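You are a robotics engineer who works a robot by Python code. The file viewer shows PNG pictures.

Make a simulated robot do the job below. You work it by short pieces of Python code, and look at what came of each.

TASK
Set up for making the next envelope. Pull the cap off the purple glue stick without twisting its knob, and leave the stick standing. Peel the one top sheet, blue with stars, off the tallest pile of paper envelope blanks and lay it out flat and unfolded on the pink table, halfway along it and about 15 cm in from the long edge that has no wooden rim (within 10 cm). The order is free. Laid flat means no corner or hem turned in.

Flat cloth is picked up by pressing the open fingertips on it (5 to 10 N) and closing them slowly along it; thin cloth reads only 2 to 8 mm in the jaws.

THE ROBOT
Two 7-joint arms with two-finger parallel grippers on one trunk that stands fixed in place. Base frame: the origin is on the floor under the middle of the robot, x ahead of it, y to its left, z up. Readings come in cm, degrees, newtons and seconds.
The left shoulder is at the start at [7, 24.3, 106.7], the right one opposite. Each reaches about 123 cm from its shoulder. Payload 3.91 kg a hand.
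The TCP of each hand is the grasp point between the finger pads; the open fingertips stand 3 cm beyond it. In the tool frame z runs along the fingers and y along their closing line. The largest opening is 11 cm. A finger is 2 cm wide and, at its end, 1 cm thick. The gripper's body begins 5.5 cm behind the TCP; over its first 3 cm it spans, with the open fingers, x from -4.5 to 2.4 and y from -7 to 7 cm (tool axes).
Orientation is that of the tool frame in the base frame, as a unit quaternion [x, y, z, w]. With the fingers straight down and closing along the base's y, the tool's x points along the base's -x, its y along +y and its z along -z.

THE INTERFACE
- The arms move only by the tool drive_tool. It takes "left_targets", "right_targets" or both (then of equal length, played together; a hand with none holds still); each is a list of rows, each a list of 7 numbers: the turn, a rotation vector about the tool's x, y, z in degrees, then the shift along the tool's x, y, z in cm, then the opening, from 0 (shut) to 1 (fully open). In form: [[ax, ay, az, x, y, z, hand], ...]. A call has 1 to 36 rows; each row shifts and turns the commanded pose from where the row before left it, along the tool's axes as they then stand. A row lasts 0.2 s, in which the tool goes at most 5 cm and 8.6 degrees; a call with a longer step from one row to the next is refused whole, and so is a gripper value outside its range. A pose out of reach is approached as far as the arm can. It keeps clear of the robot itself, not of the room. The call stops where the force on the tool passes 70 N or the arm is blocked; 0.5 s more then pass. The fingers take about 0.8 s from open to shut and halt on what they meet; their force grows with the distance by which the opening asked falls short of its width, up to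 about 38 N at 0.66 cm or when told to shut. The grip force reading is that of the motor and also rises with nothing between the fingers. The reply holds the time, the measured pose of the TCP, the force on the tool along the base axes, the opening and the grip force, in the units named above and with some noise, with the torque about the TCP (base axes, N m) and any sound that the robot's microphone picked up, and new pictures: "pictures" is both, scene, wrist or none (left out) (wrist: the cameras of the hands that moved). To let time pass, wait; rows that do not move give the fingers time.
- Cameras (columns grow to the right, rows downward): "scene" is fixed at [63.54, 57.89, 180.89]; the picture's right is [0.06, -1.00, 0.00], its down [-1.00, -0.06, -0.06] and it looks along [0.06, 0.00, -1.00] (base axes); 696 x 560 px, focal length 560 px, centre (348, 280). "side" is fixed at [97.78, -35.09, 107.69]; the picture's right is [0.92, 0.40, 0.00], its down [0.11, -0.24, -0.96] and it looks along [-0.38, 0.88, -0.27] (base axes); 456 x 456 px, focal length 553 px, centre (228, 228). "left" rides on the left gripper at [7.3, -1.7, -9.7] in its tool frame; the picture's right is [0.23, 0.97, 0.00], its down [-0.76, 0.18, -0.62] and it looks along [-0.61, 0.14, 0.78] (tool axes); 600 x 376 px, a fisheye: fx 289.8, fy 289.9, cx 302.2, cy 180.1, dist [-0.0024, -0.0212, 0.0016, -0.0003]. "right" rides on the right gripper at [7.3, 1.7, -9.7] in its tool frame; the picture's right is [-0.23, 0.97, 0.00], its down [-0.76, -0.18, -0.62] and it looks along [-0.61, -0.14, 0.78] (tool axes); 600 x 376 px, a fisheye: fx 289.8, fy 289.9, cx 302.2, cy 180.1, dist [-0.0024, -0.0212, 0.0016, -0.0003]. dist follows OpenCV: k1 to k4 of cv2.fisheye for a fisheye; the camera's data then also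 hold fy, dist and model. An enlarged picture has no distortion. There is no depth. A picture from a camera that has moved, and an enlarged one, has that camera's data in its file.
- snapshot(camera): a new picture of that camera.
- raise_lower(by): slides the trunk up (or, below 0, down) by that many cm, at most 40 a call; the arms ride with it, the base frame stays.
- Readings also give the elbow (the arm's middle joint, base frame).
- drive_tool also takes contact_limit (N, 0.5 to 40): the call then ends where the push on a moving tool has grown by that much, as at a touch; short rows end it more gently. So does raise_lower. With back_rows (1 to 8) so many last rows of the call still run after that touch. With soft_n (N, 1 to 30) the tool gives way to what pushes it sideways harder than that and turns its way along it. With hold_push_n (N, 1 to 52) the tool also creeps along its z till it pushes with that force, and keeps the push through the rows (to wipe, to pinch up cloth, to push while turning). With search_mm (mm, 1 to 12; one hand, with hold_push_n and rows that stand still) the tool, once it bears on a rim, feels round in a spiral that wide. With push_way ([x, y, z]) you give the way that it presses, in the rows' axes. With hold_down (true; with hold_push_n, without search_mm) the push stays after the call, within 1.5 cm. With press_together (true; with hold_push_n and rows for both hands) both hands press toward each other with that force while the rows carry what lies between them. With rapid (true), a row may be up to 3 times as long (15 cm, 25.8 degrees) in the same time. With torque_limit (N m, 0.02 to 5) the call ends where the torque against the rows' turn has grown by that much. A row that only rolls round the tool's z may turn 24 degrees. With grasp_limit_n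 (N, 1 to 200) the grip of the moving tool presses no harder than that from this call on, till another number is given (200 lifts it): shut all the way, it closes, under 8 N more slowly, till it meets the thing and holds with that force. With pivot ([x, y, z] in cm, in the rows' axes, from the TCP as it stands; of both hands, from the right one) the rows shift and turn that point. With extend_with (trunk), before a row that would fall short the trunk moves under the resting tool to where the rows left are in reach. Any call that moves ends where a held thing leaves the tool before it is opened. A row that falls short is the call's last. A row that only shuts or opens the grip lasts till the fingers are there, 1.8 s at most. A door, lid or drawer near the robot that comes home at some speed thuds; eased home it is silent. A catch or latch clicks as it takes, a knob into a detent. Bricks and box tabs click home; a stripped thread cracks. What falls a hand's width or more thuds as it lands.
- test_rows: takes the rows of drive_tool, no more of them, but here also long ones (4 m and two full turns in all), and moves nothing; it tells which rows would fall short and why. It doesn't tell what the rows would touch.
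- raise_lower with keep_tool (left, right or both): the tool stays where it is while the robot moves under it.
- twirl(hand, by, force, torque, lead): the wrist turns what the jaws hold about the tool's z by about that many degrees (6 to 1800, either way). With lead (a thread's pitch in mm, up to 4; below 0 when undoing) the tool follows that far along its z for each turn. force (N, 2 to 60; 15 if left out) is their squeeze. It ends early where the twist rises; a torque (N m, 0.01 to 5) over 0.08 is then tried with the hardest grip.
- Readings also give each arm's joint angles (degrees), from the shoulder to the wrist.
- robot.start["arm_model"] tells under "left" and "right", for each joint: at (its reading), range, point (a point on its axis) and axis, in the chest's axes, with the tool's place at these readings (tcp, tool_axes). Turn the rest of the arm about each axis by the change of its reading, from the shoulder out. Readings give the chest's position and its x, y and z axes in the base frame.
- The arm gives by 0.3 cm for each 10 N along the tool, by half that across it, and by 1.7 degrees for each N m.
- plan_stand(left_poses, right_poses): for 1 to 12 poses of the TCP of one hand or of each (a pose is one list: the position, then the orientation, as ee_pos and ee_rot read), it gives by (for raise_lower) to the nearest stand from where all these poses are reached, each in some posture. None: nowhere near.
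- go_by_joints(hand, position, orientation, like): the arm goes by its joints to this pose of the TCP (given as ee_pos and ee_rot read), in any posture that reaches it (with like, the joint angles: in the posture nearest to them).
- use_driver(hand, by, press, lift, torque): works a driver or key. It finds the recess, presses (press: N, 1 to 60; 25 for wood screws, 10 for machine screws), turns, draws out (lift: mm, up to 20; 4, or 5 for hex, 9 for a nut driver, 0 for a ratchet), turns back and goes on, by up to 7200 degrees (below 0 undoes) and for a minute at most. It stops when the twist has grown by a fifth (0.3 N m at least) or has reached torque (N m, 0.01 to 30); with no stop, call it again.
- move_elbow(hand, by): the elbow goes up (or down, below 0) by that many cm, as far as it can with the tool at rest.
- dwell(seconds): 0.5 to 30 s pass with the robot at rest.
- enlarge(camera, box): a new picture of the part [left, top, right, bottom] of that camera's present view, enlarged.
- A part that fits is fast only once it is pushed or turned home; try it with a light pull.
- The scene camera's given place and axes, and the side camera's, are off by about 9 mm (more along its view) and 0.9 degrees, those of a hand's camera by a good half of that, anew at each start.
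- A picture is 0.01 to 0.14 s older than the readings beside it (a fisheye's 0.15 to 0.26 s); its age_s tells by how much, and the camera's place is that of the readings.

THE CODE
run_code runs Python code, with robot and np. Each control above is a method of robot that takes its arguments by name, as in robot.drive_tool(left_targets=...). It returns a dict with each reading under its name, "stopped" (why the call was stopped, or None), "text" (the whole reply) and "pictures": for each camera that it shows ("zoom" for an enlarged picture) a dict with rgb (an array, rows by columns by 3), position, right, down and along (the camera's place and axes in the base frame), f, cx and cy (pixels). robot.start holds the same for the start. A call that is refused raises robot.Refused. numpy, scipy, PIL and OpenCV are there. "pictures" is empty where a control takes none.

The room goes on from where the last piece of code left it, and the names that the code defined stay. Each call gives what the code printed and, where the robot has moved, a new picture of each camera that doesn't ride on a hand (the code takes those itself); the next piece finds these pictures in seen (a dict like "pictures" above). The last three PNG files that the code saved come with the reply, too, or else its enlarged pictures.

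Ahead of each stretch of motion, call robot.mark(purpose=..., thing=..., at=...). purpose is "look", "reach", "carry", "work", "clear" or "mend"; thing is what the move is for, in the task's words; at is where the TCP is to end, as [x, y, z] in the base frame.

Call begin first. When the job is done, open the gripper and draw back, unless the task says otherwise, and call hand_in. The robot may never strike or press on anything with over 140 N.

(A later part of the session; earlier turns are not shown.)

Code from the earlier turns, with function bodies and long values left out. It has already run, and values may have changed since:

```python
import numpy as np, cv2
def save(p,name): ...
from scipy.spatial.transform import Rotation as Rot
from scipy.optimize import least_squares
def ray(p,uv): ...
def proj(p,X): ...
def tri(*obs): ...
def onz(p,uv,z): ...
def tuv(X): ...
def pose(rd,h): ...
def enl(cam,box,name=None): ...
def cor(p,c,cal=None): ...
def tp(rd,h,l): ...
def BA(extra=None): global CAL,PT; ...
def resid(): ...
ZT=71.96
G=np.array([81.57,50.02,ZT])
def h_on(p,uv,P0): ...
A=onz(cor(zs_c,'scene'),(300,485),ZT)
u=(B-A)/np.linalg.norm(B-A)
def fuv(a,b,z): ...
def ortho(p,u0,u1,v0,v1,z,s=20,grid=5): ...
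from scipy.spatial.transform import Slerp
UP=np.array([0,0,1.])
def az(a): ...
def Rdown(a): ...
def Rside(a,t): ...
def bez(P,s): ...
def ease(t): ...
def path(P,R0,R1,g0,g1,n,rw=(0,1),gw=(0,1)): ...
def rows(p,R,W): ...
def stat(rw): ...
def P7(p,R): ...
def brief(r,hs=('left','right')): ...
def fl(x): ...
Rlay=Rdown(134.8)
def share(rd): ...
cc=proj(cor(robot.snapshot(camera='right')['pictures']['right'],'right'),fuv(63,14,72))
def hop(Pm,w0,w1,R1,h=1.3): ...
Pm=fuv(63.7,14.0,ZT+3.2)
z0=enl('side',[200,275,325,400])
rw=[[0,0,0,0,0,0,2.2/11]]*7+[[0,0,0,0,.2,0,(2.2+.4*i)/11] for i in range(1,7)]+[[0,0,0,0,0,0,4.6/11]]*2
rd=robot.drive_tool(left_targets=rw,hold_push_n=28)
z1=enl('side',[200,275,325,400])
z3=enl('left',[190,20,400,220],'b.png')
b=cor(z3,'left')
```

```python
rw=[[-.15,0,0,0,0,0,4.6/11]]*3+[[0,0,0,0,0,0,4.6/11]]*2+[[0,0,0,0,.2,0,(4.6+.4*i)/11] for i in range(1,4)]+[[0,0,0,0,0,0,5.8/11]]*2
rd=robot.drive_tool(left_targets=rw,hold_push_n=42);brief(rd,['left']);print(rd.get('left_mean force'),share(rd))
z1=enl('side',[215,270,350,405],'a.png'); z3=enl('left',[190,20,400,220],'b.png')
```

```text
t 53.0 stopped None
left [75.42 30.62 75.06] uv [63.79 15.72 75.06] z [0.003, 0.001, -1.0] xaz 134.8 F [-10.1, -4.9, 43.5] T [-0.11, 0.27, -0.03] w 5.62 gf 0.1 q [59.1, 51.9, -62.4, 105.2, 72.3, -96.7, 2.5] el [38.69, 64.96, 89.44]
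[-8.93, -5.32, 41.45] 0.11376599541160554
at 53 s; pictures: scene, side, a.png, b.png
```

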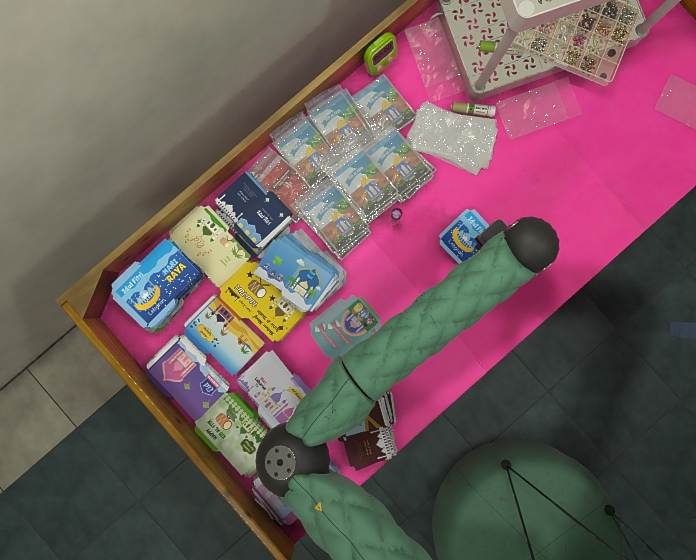

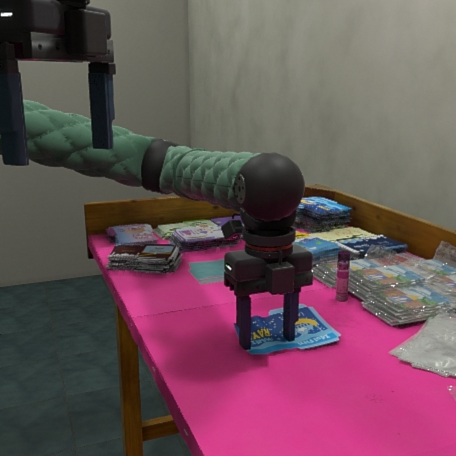

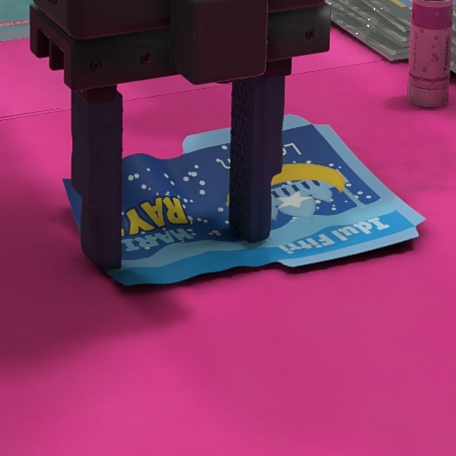

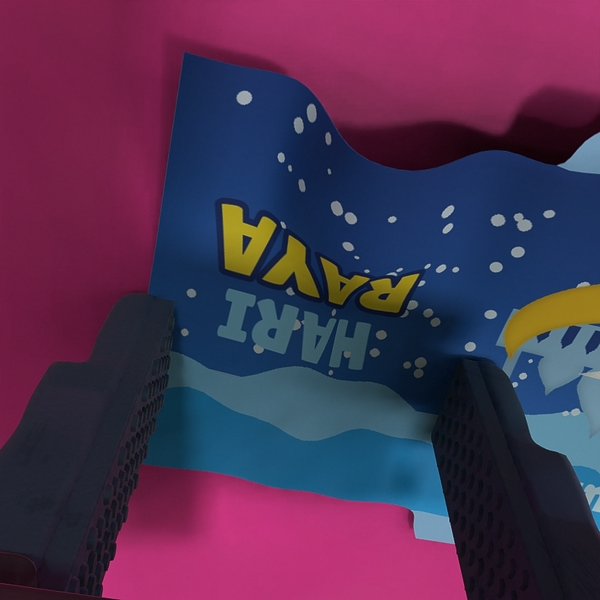

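```python
z4=enl('left',[255,65,365,175],'c.png')
p,R=pose(rd,'left')
robot.mark(purpose='mend',thing='top sheet, blue with stars',at=fl(p+UP*2))
rw=[[.15,0,0,0,-.06,-.45,5.7/11],[.15,0,0,0,-.06,-.45,5.7/11],[.15,0,0,0,-.04,-.45,5.7/11],[0,0,0,0,0,-.6,5.7/11],[0,0,0,0,0,-.8,5.7/11],[0,0,0,0,0,-.5,5.7/11]]
rd=robot.drive_tool(left_targets=rw);brief(rd,['left'])
z1=enl('side',[220,280,350,390],'a.png'); z3=enl('left',[190,20,400,220],'b.png')
```

```text
t 54.9 stopped None
left [75.18 30.56 76.47] uv [63.67 15.5  76.47] z [-0.007, -0.006, -1.0] xaz 134.8 F [-0.4, 0.3, 0.2] T [-0.02, -0.02, 0.02] w 5.76 gf 0.1 q [59.8, 52.2, -61.5, 106.2, 73.6, -98.2, 3.1] el [38.67, 65.21, 90.16]
at 55 s; pictures: scene, side, c.png, a.png, b.png
```

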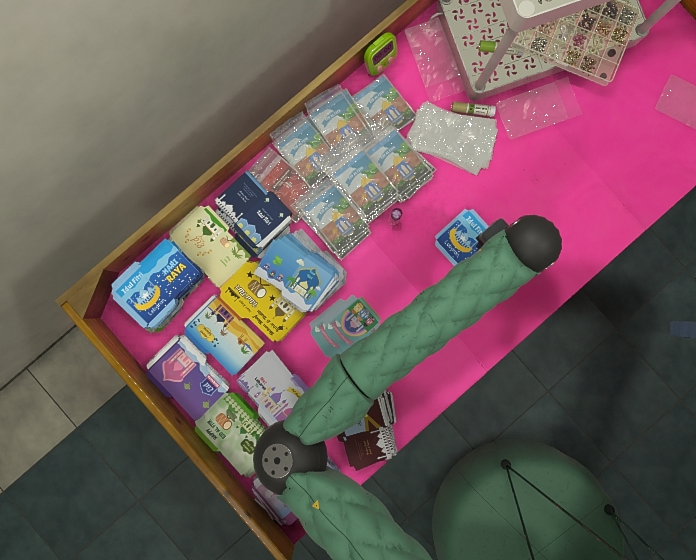

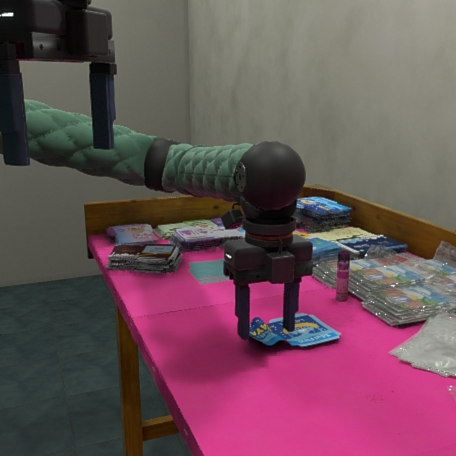

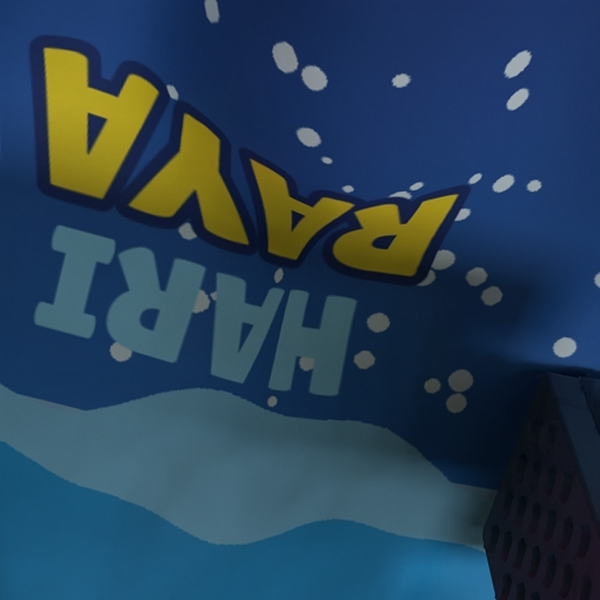

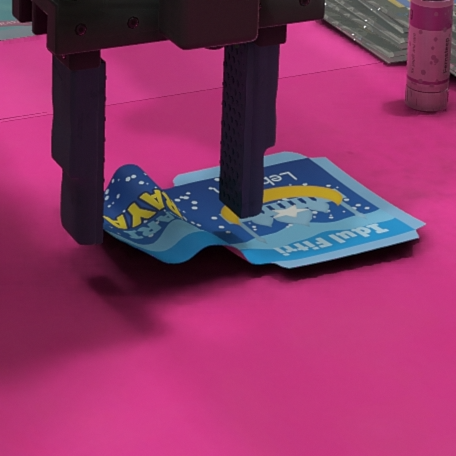

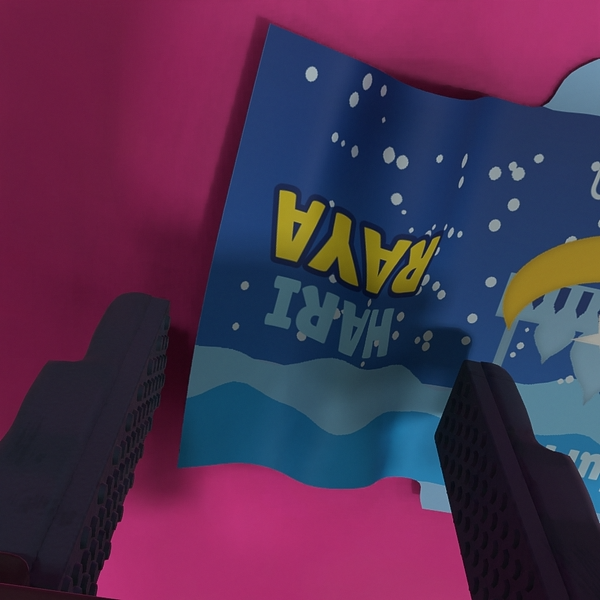

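```python
zA=enl('side',[240,295,316,371],'a.png'); z4=enl('left',[265,60,375,170],'b.png')
cc=proj(cor(robot.snapshot(camera='right')['pictures']['right'],'right'),fuv(63,16,72));z6=enl('right',[cc[0]-40,cc[1]-40,cc[0]+40,cc[1]+40],'c.png')
```

```text
at 55 s; pictures: a.png, b.png, c.png
```

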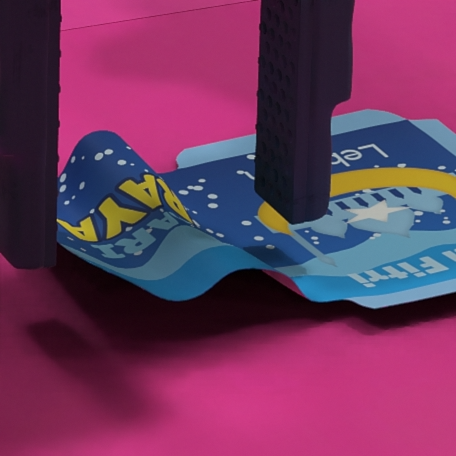

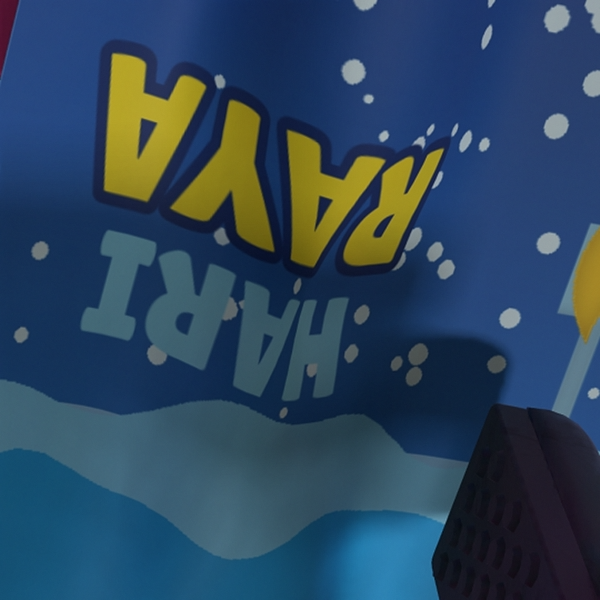

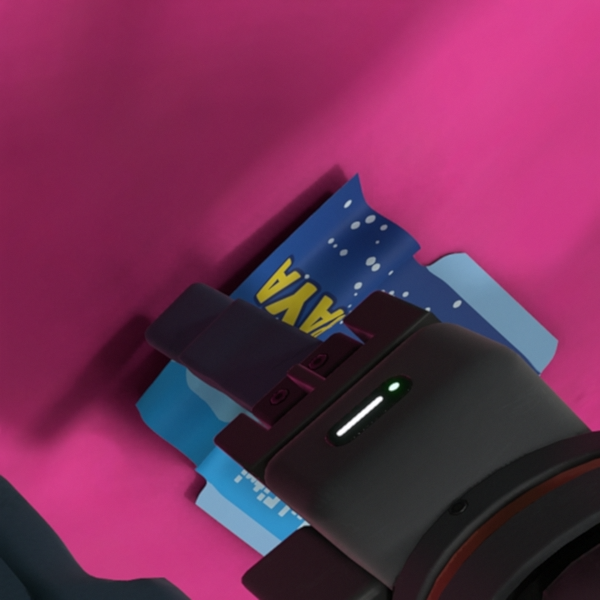

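```python
a=cor(zA,'side');b=cor(z3,'left');b4=cor(z4,'left');c3=cor(z6,'right')
for n,o in dict(cornerL=[(b,(269,22)),(c3,(358,173))],cornerR=[(b,(178,466)),(c3,(135,404))],dot=[(b,(311,74)),(c3,(348,204))],Abase=[(a,(58,219)),(b4,(110,52)),(c3,(288,257))],
   Atop=[(a,(88,242)),(b4,(104,190)),(c3,(256,296))],Itop=[(a,(108,258)),(b4,(81,329))],dotR=[(a,(130,250)),(b4,(157,354))],A2base=[(a,(115,186)),(b4,(287,130))],A2top=[(a,(160,206)),(b4,(313,268))],
   twodots=[(a,(108,152)),(b,(402,162)),(c3,(376,267))],dotC=[(a,(127,165)),(b4,(353,72)),(c3,(357,284))],d4=[(a,(213,196)),(b4,(596,84))],d5=[(a,(212,205)),(b4,(556,126))],d6=[(a,(246,223)),(b4,(548,243))],
   notchR=[(a,(345,300)),(b,(418,482)),(c3,(206,481))],flapL=[(a,(185,149)),(c3,(463,252))],tuck=[(a,(182,226)),(b4,(283,412))]).items():
    X,e=tri(*o);print(n,tuv(X),e)
for uv in [(426,226),(419,237),(325,158),(295,152),(289,268)]: print(uv,tuv(onz(cor(z1,'side'),uv,72.2)))
```

```text
cornerL [58.17 13.65 72.85] [0.02, 0.02]
cornerR [66.34 13.19 73.95] [0.01, 0.01]
dot [58.76 14.44 72.53] [0.03, 0.03]
Abase [60.71 14.34 72.49] [0.12, 0.08, 0.08]
Atop [61.97 14.55 72.46] [0.13, 0.11, 0.07]
Itop [63.35 14.52 72.67] [0.06, 0.06]
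dotR [63.35 15.19 72.78] [0.05, 0.05]
A2base [60.84 15.89 73.15] [0.0, 0.0]
A2top [62.06 16.48 73.07] [0.02, 0.02]
twodots [59.55 16.23 73.44] [0.04, 0.05, 0.05]
dotC [60.17 16.37 73.31] [0.12, 0.09, 0.09]
d4 [60.16 18.77 72.07] [0.06, 0.06]
d5 [60.6  18.54 72.07] [0.05, 0.05]
d6 [61.72 18.9  72.03] [0.05, 0.05]
notchR [66.75 18.87 72.43] [0.05, 0.04, 0.03]
flapL [57.46 19.33 72.05] [0.05, 0.05]
tuck [63.46 16.47 73.22] [0.07, 0.07]
(426, 226) [65.75 26.51 72.2 ]
(419, 237) [66.49 25.71 72.2 ]
(325, 158) [58.44 26.   72.2 ]
(295, 152) [57.4  25.08 72.2 ]
(289, 268) [66.95 19.58 72.2 ]
at 55 s; pictures: none, as the robot has not moved
```

```python
Pm=fuv(61.9,16.55,ZT+3.2)
robot.mark(purpose='mend',thing='top sheet, blue with stars',at=fl(Pm))
p,R=pose(rd,'left')
W=path([p,p+UP*1.2,Pm+UP*3.2,Pm+UP*.05],R,Rlay,5.7/11,2.9/11,9,gw=(0.1,.45))
rd=robot.drive_tool(left_targets=rows(p,R,W));brief(rd,['left'])
z0=enl('left',[190,20,400,220],'c.png')
rw=[[.15,0,0,0,0,0,2.9/11]]*3+[[0,0,0,0,0,0,2.9/11]]*5+[[0,0,0,0,-.2,0,(2.9+.4*i)/11] for i in range(1,6)]+[[0,0,0,0,0,0,4.9/11]]*2
rd=robot.drive_tool(left_targets=rw,hold_push_n=42);brief(rd,['left']);print(rd.get('left_mean force'),share(rd))
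z1=enl('side',[215,270,350,405],'a.png'); z3=enl('left',[190,20,400,220],'b.png')
```

```text
t 57.2 stopped None
left [74.8  32.71 75.11] uv [61.87 16.75 75.11] z [0.001, 0.002, -1.0] xaz 135.0 F [0.0, 1.6, -0.2] T [-0.02, 0.01, -0.02] w 2.99 gf 0.1 q [58.4, 54.1, -61.4, 106.3, 72.8, -96.8, 1.5] el [37.28, 66.02, 90.14]
t 60.7 stopped None
left [74.35 32.23 75.07] uv [61.9  16.09 75.07] z [0.002, -0.001, -1.0] xaz 135.4 F [6.4, 9.0, 41.8] T [0.08, 0.06, -0.06] w 4.46 gf 0.0 q [57.9, 53.8, -61.2, 106.5, 72.5, -96.6, 2.1] el [37.16, 65.87, 89.91]
[7.82, 7.75, 41.35] -0.7480367129499892
at 61 s; pictures: scene, side, c.png, a.png, b.png
```

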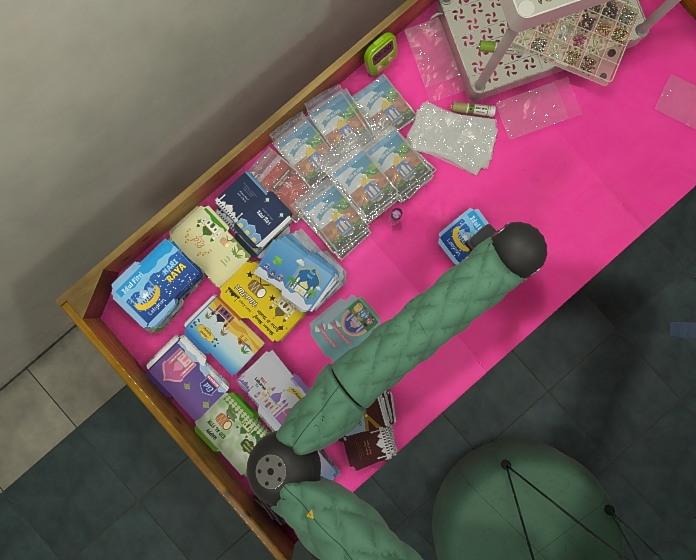

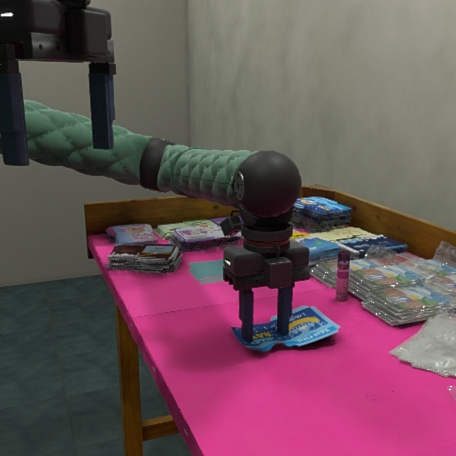

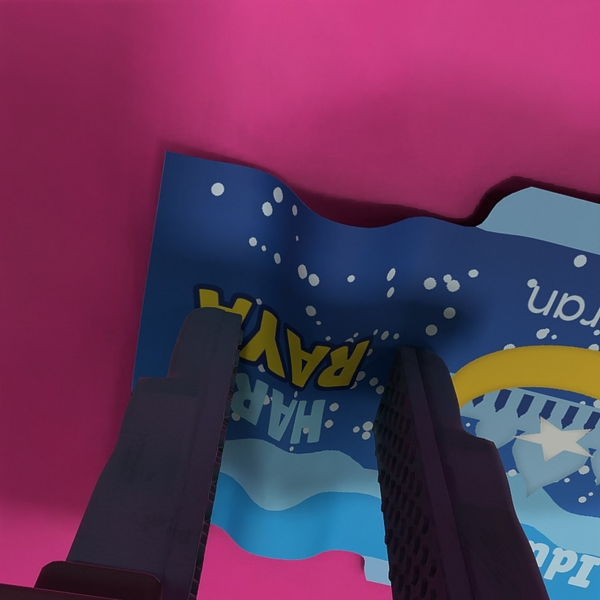

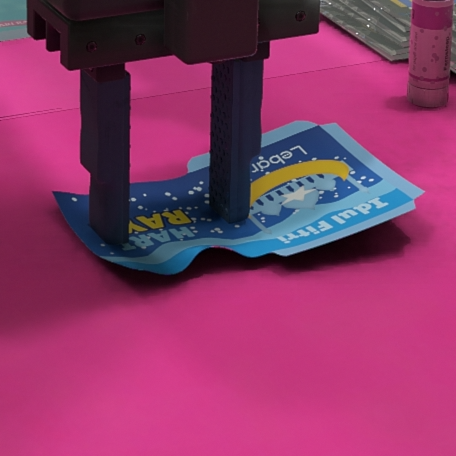

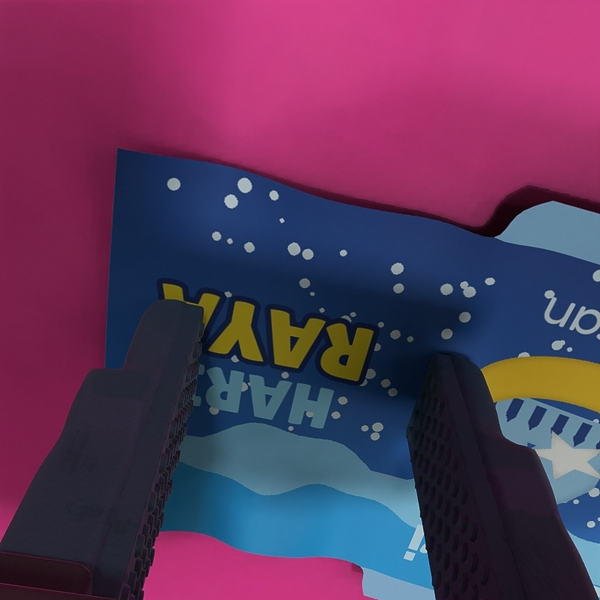

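```python
p,R=pose(rd,'left')
robot.mark(purpose='mend',thing='top sheet, blue with stars',at=fl(p+UP*2.5))
g=4.55/11
rw=[[-.15,0,0,0,.06,-.45,g],[-.15,0,0,0,.06,-.45,g],[-.15,0,0,0,.04,-.45,g],[0,0,0,0,0,-.7,g],[0,0,0,0,0,-1.1,g],[0,0,0,0,0,-.8,g]]
rd=robot.drive_tool(left_targets=rw);brief(rd,['left'])
z1=enl('side',[220,280,350,390],'a.png'); z3=enl('left',[190,20,400,220],'b.png')
cc=proj(cor(robot.snapshot(camera='right')['pictures']['right'],'right'),fuv(63,16,72));z6=enl('right',[cc[0]-40,cc[1]-40,cc[0]+40,cc[1]+40],'c.png')
```

```text
t 62.4 stopped None
left [74.11 32.17 77.1 ] uv [61.77 15.88 77.1 ] z [-0.001, 0.007, -1.0] xaz 135.3 F [0.1, -0.7, 0.1] T [0.01, 0.03, -0.03] w 4.41 gf 0.0 q [59.0, 54.1, -60.4, 107.8, 73.5, -98.7, 2.9] el [37.48, 66.28, 90.69]
at 62 s; pictures: scene, side, a.png, b.png, c.png
```

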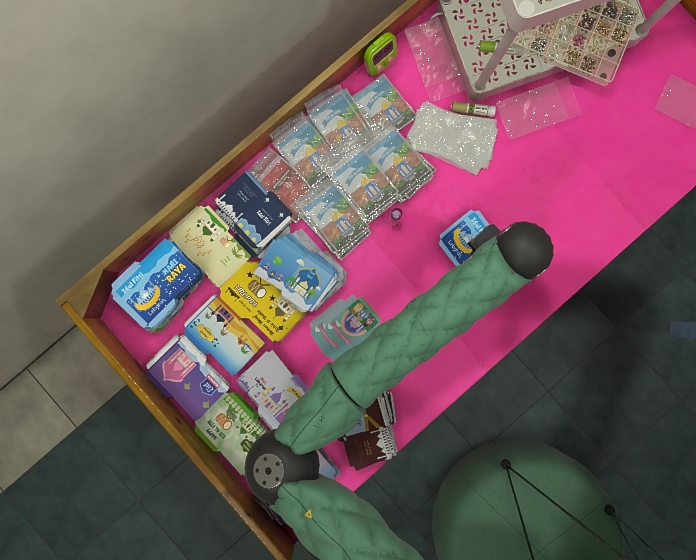

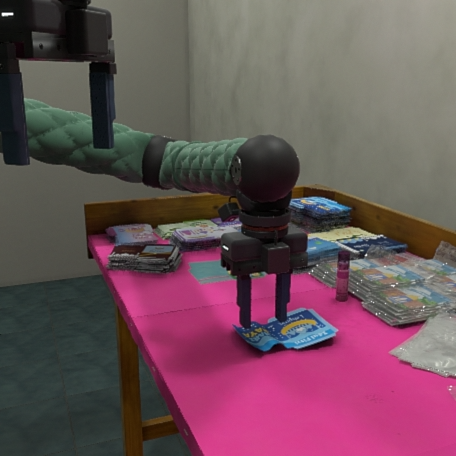

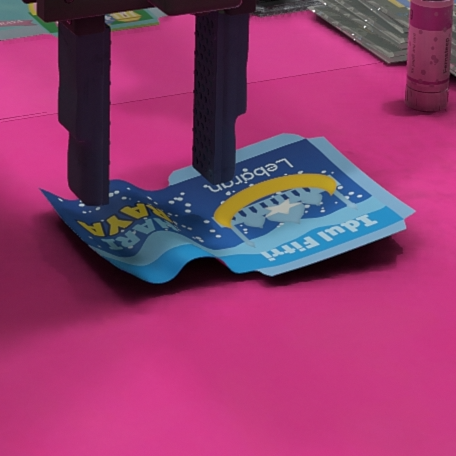

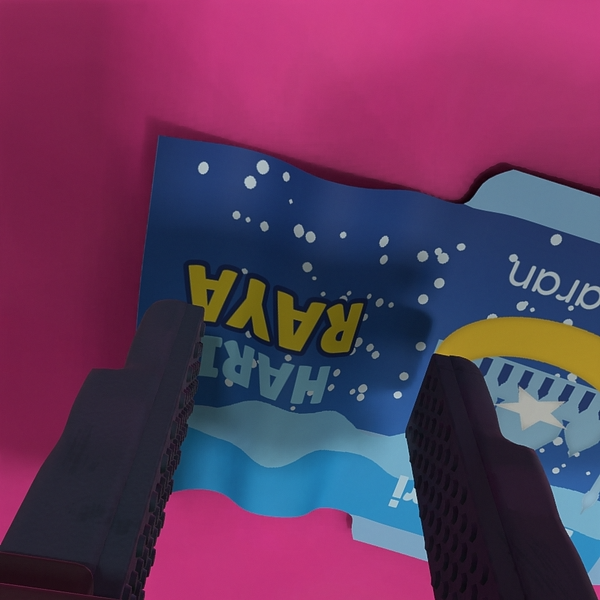

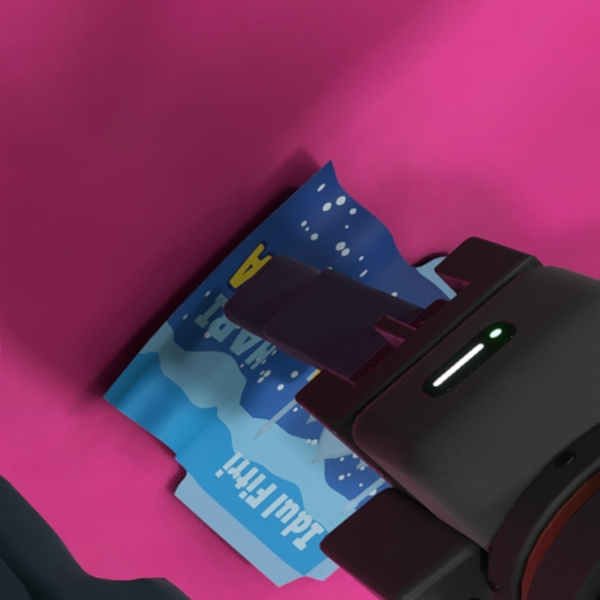

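```python
zA=enl('side',[228,295,304,371],'a.png'); zA2=enl('side',[268,290,344,366]); save(np.hstack([zA['rgb'],zA2['rgb']]),'a.png')
z4=enl('left',[330,60,500,230],'b.png'); z5=enl('scene',[420,190,520,280],'c.png')
```

```text
at 62 s; pictures: a.png, b.png, c.png
```

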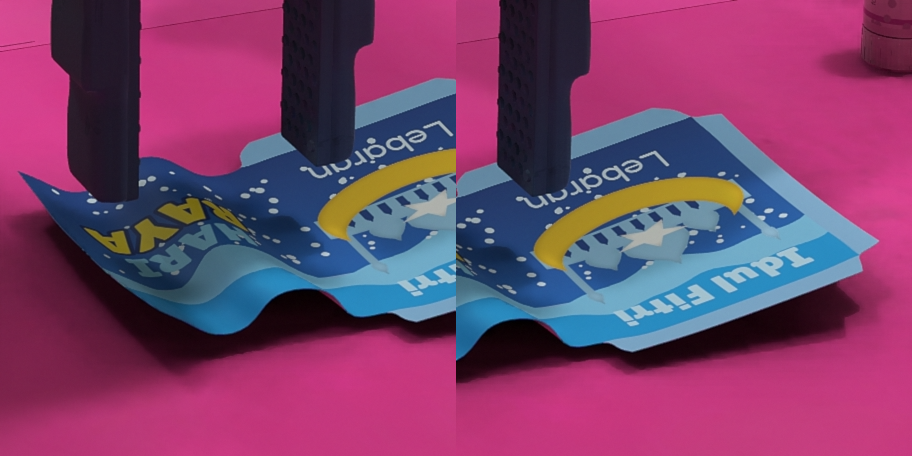

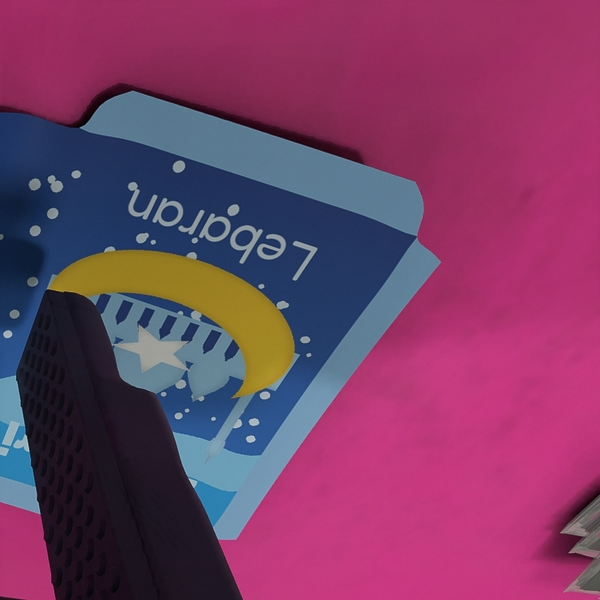

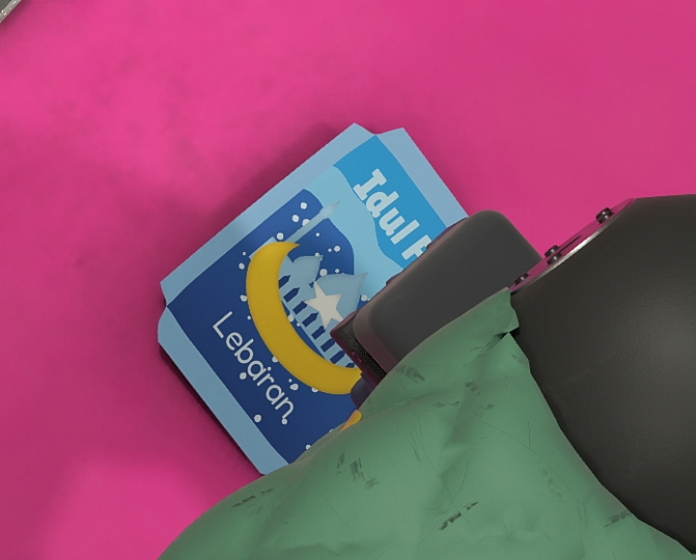

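```python
a=cor(zA,'side');a2=cor(zA2,'side');b=cor(z3,'left');b4=cor(z4,'left');c3=cor(z6,'right');s5=cor(z5,'scene')
for n,o in dict(cornerL=[(a,(18,172)),(b,(159,136)),(c3,(330,160))],cornerR=[(a,(124,290)),(c3,(103,396))],dot=[(a,(93,201)),(b,(203,168)),(c3,(321,187))],Abase=[(a,(82,230)),(b,(189,264)),(c3,(264,244))],
   Itop=[(a,(133,277)),(c3,(199,327))],dotR=[(a,(170,278)),(b,(228,382))],A2base=[(a,(156,204)),(b,(276,298))],
   d4=[(a,(274,201)),(b,(438,283))],d5=[(a,(273,211)),(b,(423,299))],d6=[(a,(309,229)),(b,(415,341))],d7=[(a,(315,244)),(b,(402,374))],d8=[(a,(328,253)),(b,(397,395))],three=[(a,(296,256)),(b,(363,390))],
   notchR=[(a,(388,313)),(b,(350,513)),(c3,(188,474))],flapR=[(a2,(176,352)),(c3,(173,493))],flapL=[(a,(249,142)),(b4,(133,91))],star=[(a2,(190,238)),(b4,(152,350)),(s5,(325,305))],
   endL=[(a2,(265,114)),(b4,(441,262)),(s5,(160,283))],endR=[(a2,(424,242)),(b4,(237,540)),(s5,(355,123))],flapL2=[(a2,(198,107)),(b4,(416,182)),(s5,(158,343))],flapR2=[(a2,(407,270)),(s5,(403,127)),(c3,(279,587))]).items():
    X,e=tri(*o);print(n,tuv(X),e)
```

```text
cornerL [58.54 12.42 73.14] [0.06, 0.08, 0.11]
cornerR [66.7  11.84 74.06] [0.14, 0.14]
dot [59.11 13.54 72.41] [0.6, 0.41, 0.32]
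Abase [60.92 13.14 72.63] [0.09, 0.08, 0.13]
Itop [63.48 13.52 72.59] [0.2, 0.2]
dotR [63.67 14.22 72.39] [0.03, 0.03]
A2base [61.17 14.93 72.99] [0.0, 0.0]
d4 [60.47 18.33 72.15] [0.06, 0.06]
d5 [60.89 18.12 72.12] [0.04, 0.04]
d6 [61.99 18.41 72.04] [0.17, 0.17]
d7 [62.8  18.26 72.09] [0.07, 0.07]
d8 [63.37 18.31 72.11] [0.08, 0.08]
three [63.37 17.47 72.18] [0.08, 0.08]
notchR [66.92 18.05 72.4 ] [0.06, 0.08, 0.08]
flapR [67.62 18.4  72.37] [0.06, 0.06]
flapL [57.9  18.89 72.52] [0.04, 0.04]
star [62.67 21.52 72.39] [0.06, 0.23, 0.24]
endL [59.06 25.51 73.47] [0.06, 0.23, 0.21]
endR [66.84 25.26 73.53] [0.03, 0.19, 0.19]
flapL2 [57.84 24.21 73.35] [0.09, 0.24, 0.22]
flapR2 [67.78 24.26 73.39] [0.05, 0.04, 0.07]
at 62 s; pictures: none, as the robot has not moved
```

```python
Pm=fuv(63.6,18.55,ZT+3.2)
robot.mark(purpose='mend',thing='top sheet, blue with stars',at=fl(Pm))
p,R=pose(rd,'left')
W=path([p,p+UP*1.2,Pm+UP*4,Pm+UP*.0],R,Rlay,4.5/11,10/11,10,gw=(0.0,.35))
rd=robot.drive_tool(left_targets=rows(p,R,W));brief(rd,['left'])
z0=enl('side',[220,280,350,390])
rw=[[0,0,0,0,0,0,10/11]]*6+[[0,0,0,0,0,0,10.4/11]]*2+[[0,0,0,0,0,0,10.8/11]]*16
rd=robot.drive_tool(left_targets=rw,hold_push_n=16,pictures='wrist');brief(rd,['left']);print(rd.get('left_mean force'),share(rd))
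z1=enl('side',[220,280,350,390]);save(np.hstack([z0['rgb'],z1['rgb']]),'a.png'); save(rd['pictures']['left'],'b.png')
```

```text
t 64.7 stopped None
left [77.37 32.62 75.17] uv [63.75 18.51 75.17] z [0.002, -0.001, -1.0] xaz 134.7 F [-0.1, 0.5, -0.1] T [-0.03, 0.0, -0.01] w 10.02 gf 0.1 q [58.9, 52.0, -60.8, 102.8, 72.0, -97.2, -0.6] el [38.35, 64.98, 89.64]
t 69.6 stopped None
left [77.41 32.68 75.03] uv [63.74 18.58 75.03] z [0.004, -0.002, -1.0] xaz 134.6 F [-2.8, -1.0, 17.2] T [0.0, 0.13, 0.01] w 10.64 gf 0.1 q [58.7, 51.8, -60.6, 102.4, 72.0, -97.1, -0.9] el [38.81, 64.84, 89.52]
[-1.92, 0.42, 15.49] -0.0667729112434773
at 70 s; pictures: scene, side, a.png, b.png
```

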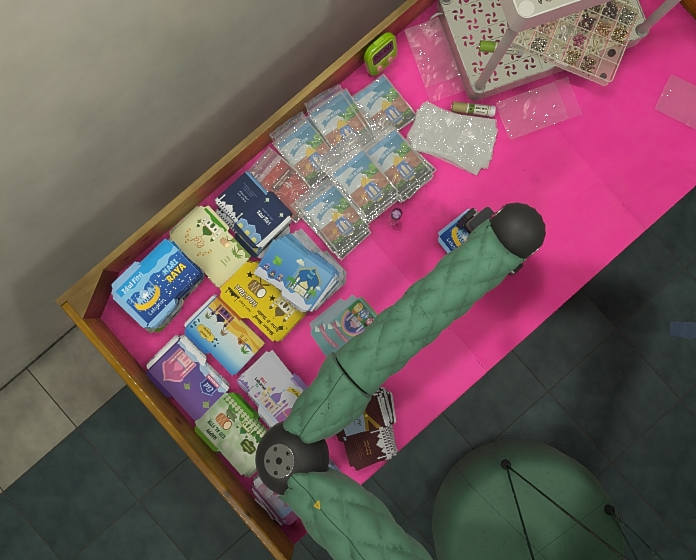

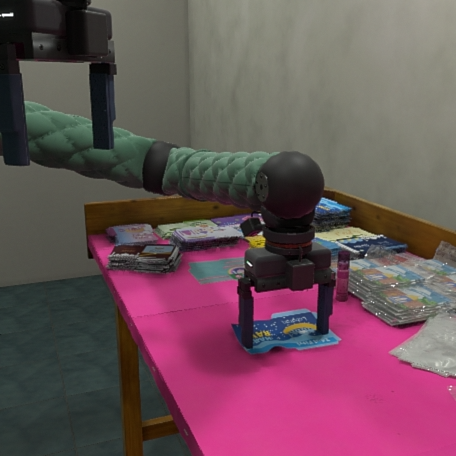

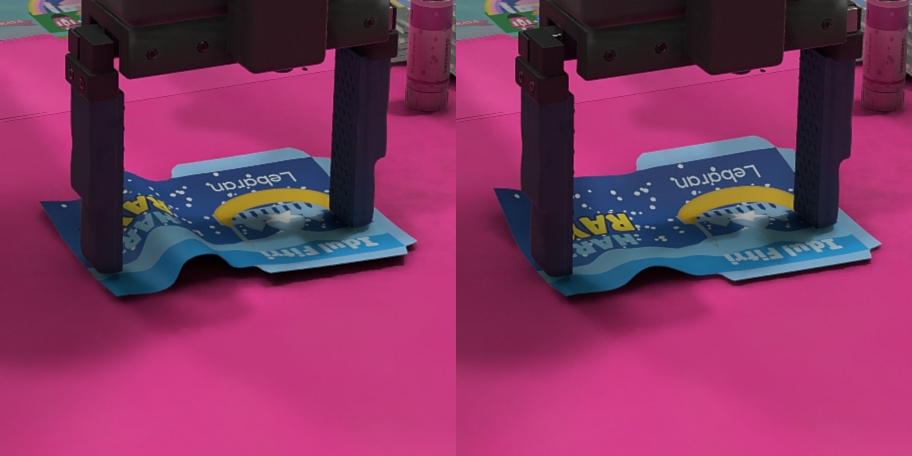

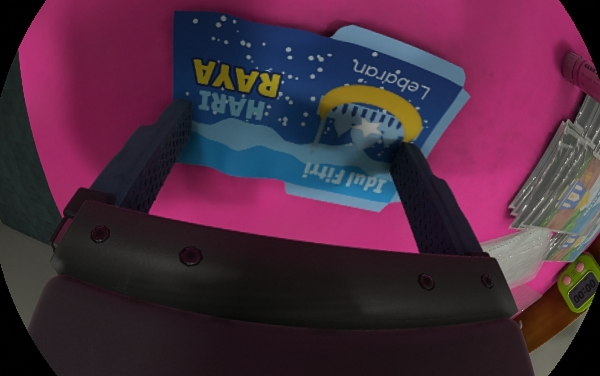

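```python
p,R=pose(rd,'left')
robot.mark(purpose='clear',thing='top sheet, blue with stars',at=fl(p+UP*3))
g=10.8/11
rw=[[0,0,0,0,0,-d,g] for d in (.25,.35,.6,.9,.9,.5)]
rd=robot.drive_tool(left_targets=rw,pictures='wrist');brief(rd,['left'])
z1=enl('side',[220,280,350,390],'a.png'); z3=enl('left',[170,0,490,210],'b.png')
cc=proj(cor(robot.snapshot(camera='right')['pictures']['right'],'right'),fuv(63,16,72));z6=enl('right',[cc[0]-40,cc[1]-40,cc[0]+40,cc[1]+40],'c.png')
```

```text
t 71.1 stopped None
left [77.43 32.66 77.8 ] uv [63.76 18.58 77.8 ] z [0.001, -0.003, -1.0] xaz 134.6 F [0.8, 0.1, -0.2] T [-0.01, -0.03, -0.01] w 10.74 gf 0.1 q [60.1, 52.0, -59.5, 103.2, 73.3, -99.1, -0.5] el [38.87, 65.0, 90.53]
at 71 s; pictures: scene, side, a.png, b.png, c.png
```

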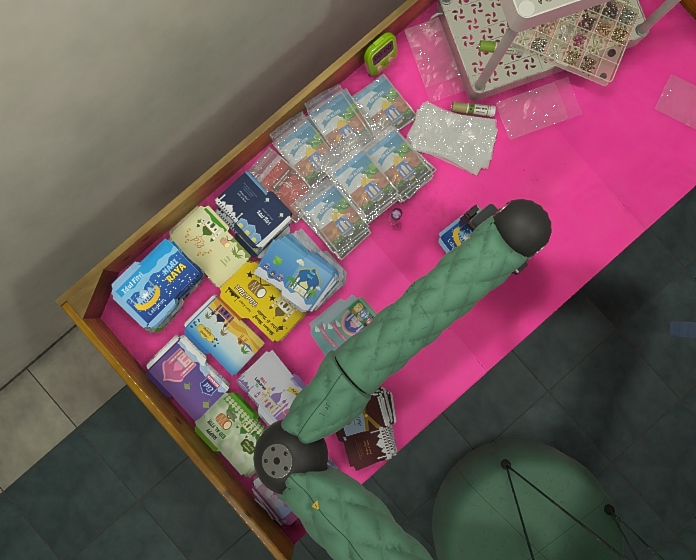

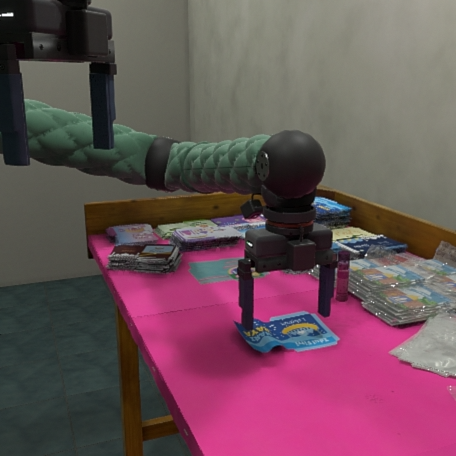

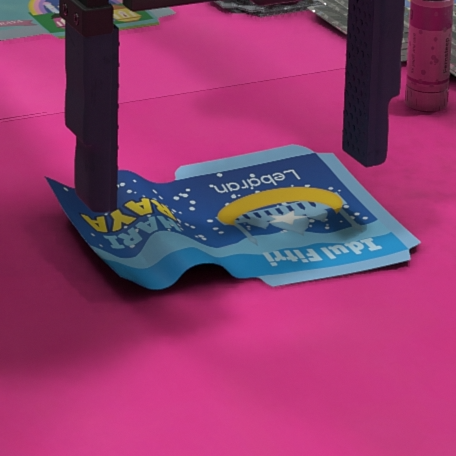

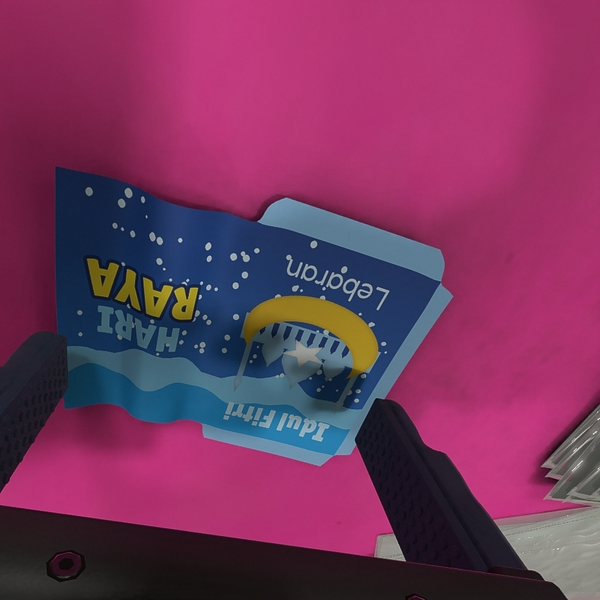

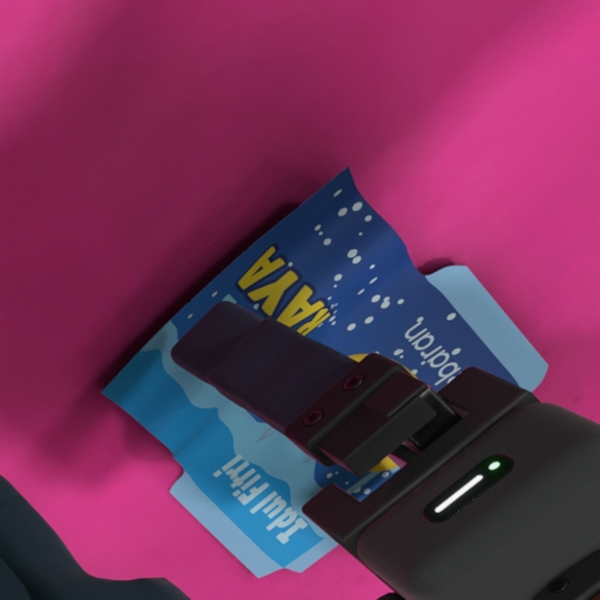

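```python
def onu(p,uv,uu):
    o,d=ray(p,uv);t=(uu-(o-A)@u)/(d@u);return tuv(o+t*d)
a=cor(z1,'side');b=cor(z3,'left');c3=cor(z6,'right')
for n,o in dict(cornerL=[(a,(45,176)),(b,(55,166)),(c3,(349,166))],cornerR=[(b,(64,408)),(c3,(101,392))],Abase=[(a,(84,215)),(b,(85,257)),(c3,(272,246))],
   notchR=[(a,(259,278)),(b,(202,423)),(c3,(185,472))],flapR=[(a,(272,287)),(b,(203,437)),(c3,(168,491))],flapL=[(a,(179,165)),(b,(287,197)),(c3,(467,266))],star=[(a,(288,222)),(b,(303,355))],
   endL=[(a,(335,155)),(b,(454,295))],endR=[(a,(423,244)),(b,(351,454))],flapL2=[(a,(296,145)),(b,(440,248)),(c3,(549,365))],flapR2=[(a,(411,261)),(b,(321,466)),(c3,(259,577))]).items():
    X,e=tri(*o);print(n,tuv(X),e)
for uv in [(120,277),(140,285),(158,290),(172,284),(186,269),(207,263),(222,267),(240,279),(259,278)]: print('near',onu(a,uv,66.8))
zA=enl('side',[228,295,304,371]); zA2=enl('side',[268,290,344,366]); save(np.hstack([zA['rgb'],zA2['rgb']]),'a.png')
z4=enl('left',[290,70,430,200],'b.png')
```

```text
cornerL [58.46 12.78 73.56] [0.01, 0.15, 0.15]
cornerR [66.77 12.54 73.18] [0.19, 0.19]
Abase [60.89 13.42 72.8 ] [0.08, 0.13, 0.17]
notchR [67.01 18.27 72.11] [0.06, 0.2, 0.17]
flapR [67.8  18.43 72.08] [0.07, 0.22, 0.17]
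flapL [57.84 19.32 72.72] [0.11, 0.21, 0.11]
star [63.06 21.76 72.03] [0.09, 0.09]
endL [59.48 25.97 72.84] [0.09, 0.09]
endR [67.24 25.52 72.35] [0.12, 0.12]
flapL2 [58.13 24.68 72.9 ] [0.02, 0.13, 0.15]
flapR2 [68.14 24.34 72.28] [0.09, 0.24, 0.19]
near [66.8  12.48 73.08]
near [66.8  13.31 72.59]
near [66.8  14.06 72.24]
near [66.8  14.64 72.38]
near [66.8  15.22 72.9 ]
near [66.8  16.1  72.99]
near [66.8  16.74 72.7 ]
near [66.8  17.54 72.04]
near [66.8  18.36 71.93]
at 71 s; pictures: a.png, b.png
```

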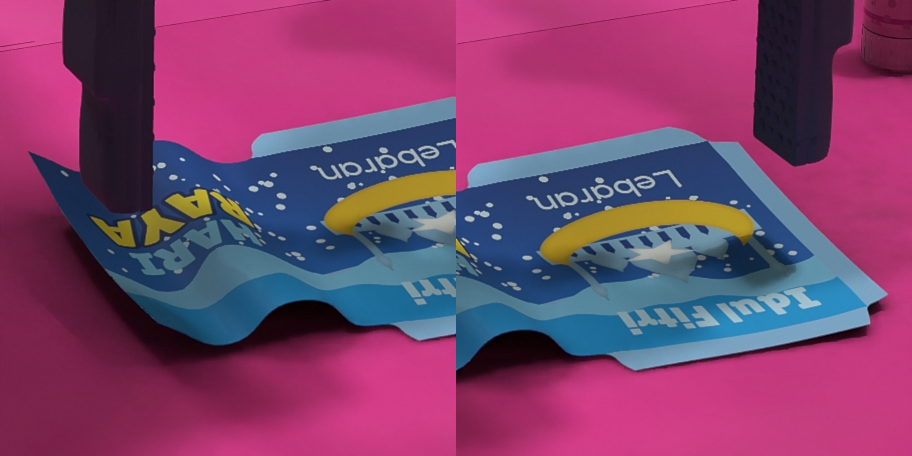

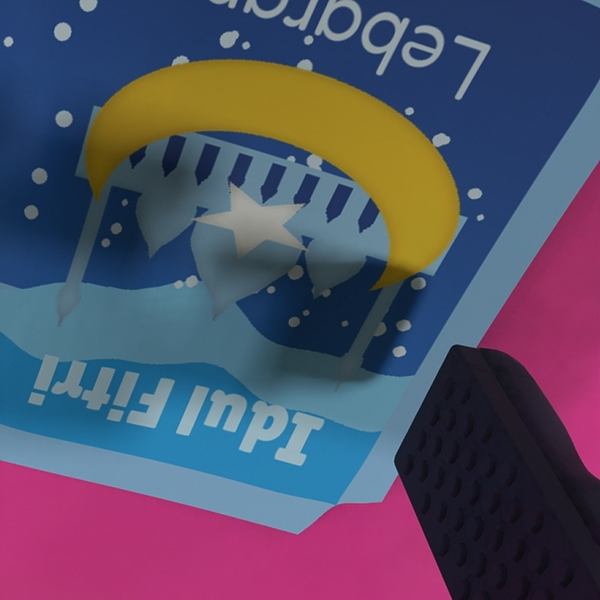

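```python
AZR=47;Rr=Rside(AZR,23);Pr=np.array([G[0],G[1],75.1])-1.6*Rr[:,2]
Rc=Rdown(60);Pc=np.array([G[0],G[1],81.1])
Pr0=Pr-az(AZR)*3.5+UP*.5;Pc0=Pc+UP*4
pl,Rl=pose(rd,'left');pr,RR=pose(rd,'right')
n=32
def path2(P,R0,R1,g0,g1,n,rw=(0,1),gw=(0,1)):
    W=path(P,R0,R1,g0,g1,n,rw,gw);t=np.clip((np.arange(1,n+1)/n-rw[0])/(rw[1]-rw[0]),0,1)
    s=.5*ease(t)+.5*t;Rs=Slerp([0,1],Rot.from_matrix([R0,R1]))(s).as_matrix()
    return [(w[0],r,w[2]) for w,r in zip(W,Rs)]
WL=path([pl,pl+UP*10,Pc0+UP*6,Pc0],Rl,Rc,10.8/11,4/11,22,rw=(.15,.95),gw=(.2,.6));WL+= [WL[-1]]*(n-22)
WR=path2([pr,Pr0-az(AZR)*28+UP*20+u*6,Pr0-az(AZR)*12+UP*3,Pr0],RR,Rr,1,4.2/11,n,rw=(0,.8),gw=(.2,.6))
rl=rows(pl,Rl,WL);rr=rows(pr,RR,WR);print(stat(rl),stat(rr))
for i in range(0,n,3):
    q,S,_=WR[i];print(WL[i][0],q,'box z',(q+S@np.array([-4.5,0,-5.5]))[2].round(1),'wrist',q-19*S[:,2])
print(robot.test_rows(left_targets=rl,right_targets=rr)['text'])
WL2=WL[1::2]+[(Pc0,Rc,.36),(Pc,Rc,.36),(Pc,Rc,.17)];WR2=WR[1::2]+[(Pr,Rr,.38),(Pr,Rr,.17),(Pr,Rr,.17)]
print(robot.test_rows(left_targets=rows(pl,Rl,WL2),right_targets=rows(pr,RR,WR2))['text'])
# own kinematics, to see the elbow's likely place
def fk(h,q):
    m=robot.start['arm_model'][h];Rt=np.eye(3);t=np.zeros(3);pts=[]
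    for i in range(7):
        P=np.array(m['point'][i]);pts.append(Rt@P+t);Ri=Rot.from_rotvec(np.array(m['axis'][i])*np.radians(q[i]-m['at'][i])).as_matrix()
        t=t+Rt@(P-Ri@P);Rt=Rt@Ri
    Cx=np.array(rd['chest axes']).T;c0=np.array(rd['chest position'])
    return Cx@(Rt@np.array(m['tcp'])+t)+c0,Cx@Rt@np.array(m['tool_axes']).T,[Cx@x+c0 for x in pts]
q=np.array(rd['right_joint angles']);print(fk('right',q)[0],pr)
rg=np.array(robot.start['arm_model']['right']['range'])
for i,(P,S,_) in enumerate(WR+[(Pr,Rr,0)]):
    q0=q.copy()
    def f(q):
        a,b,_=fk('right',q);return np.r_[a-P,30*Rot.from_matrix(b.T@S).as_rotvec(),.01*(q-q0)]
    q=least_squares(f,np.clip(q,rg[:,0]+.01,rg[:,1]-.01),bounds=(rg[:,0],rg[:,1])).x
    if i%4==0:print(q,fk('right',q)[2][3],np.abs(f(q)[:6]).max().round(2))
```

```text
(32, np.float64(6.6), np.float64(1.8)) (32, np.float64(7.1), np.float64(2.6))
[77.43 32.66 77.93] [ 63.92   5.73 103.49] box z 108.9 wrist [ 64.18   5.23 122.48]
[77.48 32.89 79.73] [ 63.88   7.41 102.68] box z 107.8 wrist [ 64.79   4.64 121.46]
[77.87 34.49 83.01] [ 63.97  10.87 100.82] box z 105.2 wrist [ 65.11   5.03 118.86]
[78.74 38.17 86.09] [64.45 15.68 97.85] box z 101.1 wrist [ 64.86   6.44 114.45]
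[79.88 42.93 87.85] [65.51 21.28 93.93] box z 95.8 wrist [ 64.03   9.11 108.45]
[80.94 47.36 87.88] [67.2  27.16 89.48] box z 89.9 wrist [ 62.95  13.2  101.65]
[81.52 49.8  86.18] [69.45 32.86 85.03] box z 84.3 wrist [62.2  18.46 95.09]
[81.57 50.02 85.1 ] [72.06 37.96 81.17] box z 79.6 wrist [62.22 24.11 89.67]
[81.57 50.02 85.1 ] [74.71 42.11 78.36] box z 76.4 wrist [63.05 29.15 85.91]
[81.57 50.02 85.1 ] [76.92 44.96 76.8 ] box z 74.8 wrist [64.99 32.17 84.22]
[81.57 50.02 85.1 ] [78.1  46.29 76.26] box z 74.3 wrist [66.17 33.5  83.68]
right hand would fall short: row 25, 26 (row 25: joint 5 at its end (1 is at the shoulder); short by 1.6 cm and 3.0 degrees; another posture of the arm reaches the last pose; with extend_with the robot looks for a place from which the rows are in reach)
right hand would fall short: row 13, 14, 15, 16, 17, 18, 19 (row 13: joint 5 at its end (1 is at the shoulder); short by 3.2 cm and 5.0 degrees; another posture of the arm reaches the last pose; with extend_with the robot looks for a place from which the rows are in reach)
[ 63.25   5.23 104.2 ] [ 63.92   5.62 103.54]
[ 87.49  22.22 -69.16 109.75 -84.55 108.08 -89.28] [ 58.73 -41.55 105.47] 0.0
[ 83.78  22.03 -66.8  109.71 -84.68 100.52 -75.6 ] [ 58.61 -41.42 102.29] 0.0
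[ 77.59  20.25 -65.14 110.08 -90.64  88.02 -56.38] [ 58.36 -39.85  96.78] 0.0
[  69.11   16.64  -64.85  110.01 -105.74   73.71  -33.11] [ 57.19 -36.55  89.07] 0.0
[  58.59   10.04  -64.36  106.71 -129.14   63.37   -8.77] [ 54.08 -30.39  79.74] 0.0
[  48.01    0.83  -61.78   98.69 -152.93   57.32   10.16] [ 48.69 -21.76  71.56] 0.0
[  67.84    0.02  -87.13   87.96 -164.     45.62   59.  ] [ 57.47 -20.59  86.22] 0.71
[  75.24   -4.79  -96.68   79.47 -164.     40.44   71.87] [ 59.03 -16.1   92.38] 0.99
[  75.76   -9.43  -98.25   70.39 -164.     35.73   73.04] [ 58.33 -11.81  92.97] 0.52
at 71 s; pictures: scene, side
```

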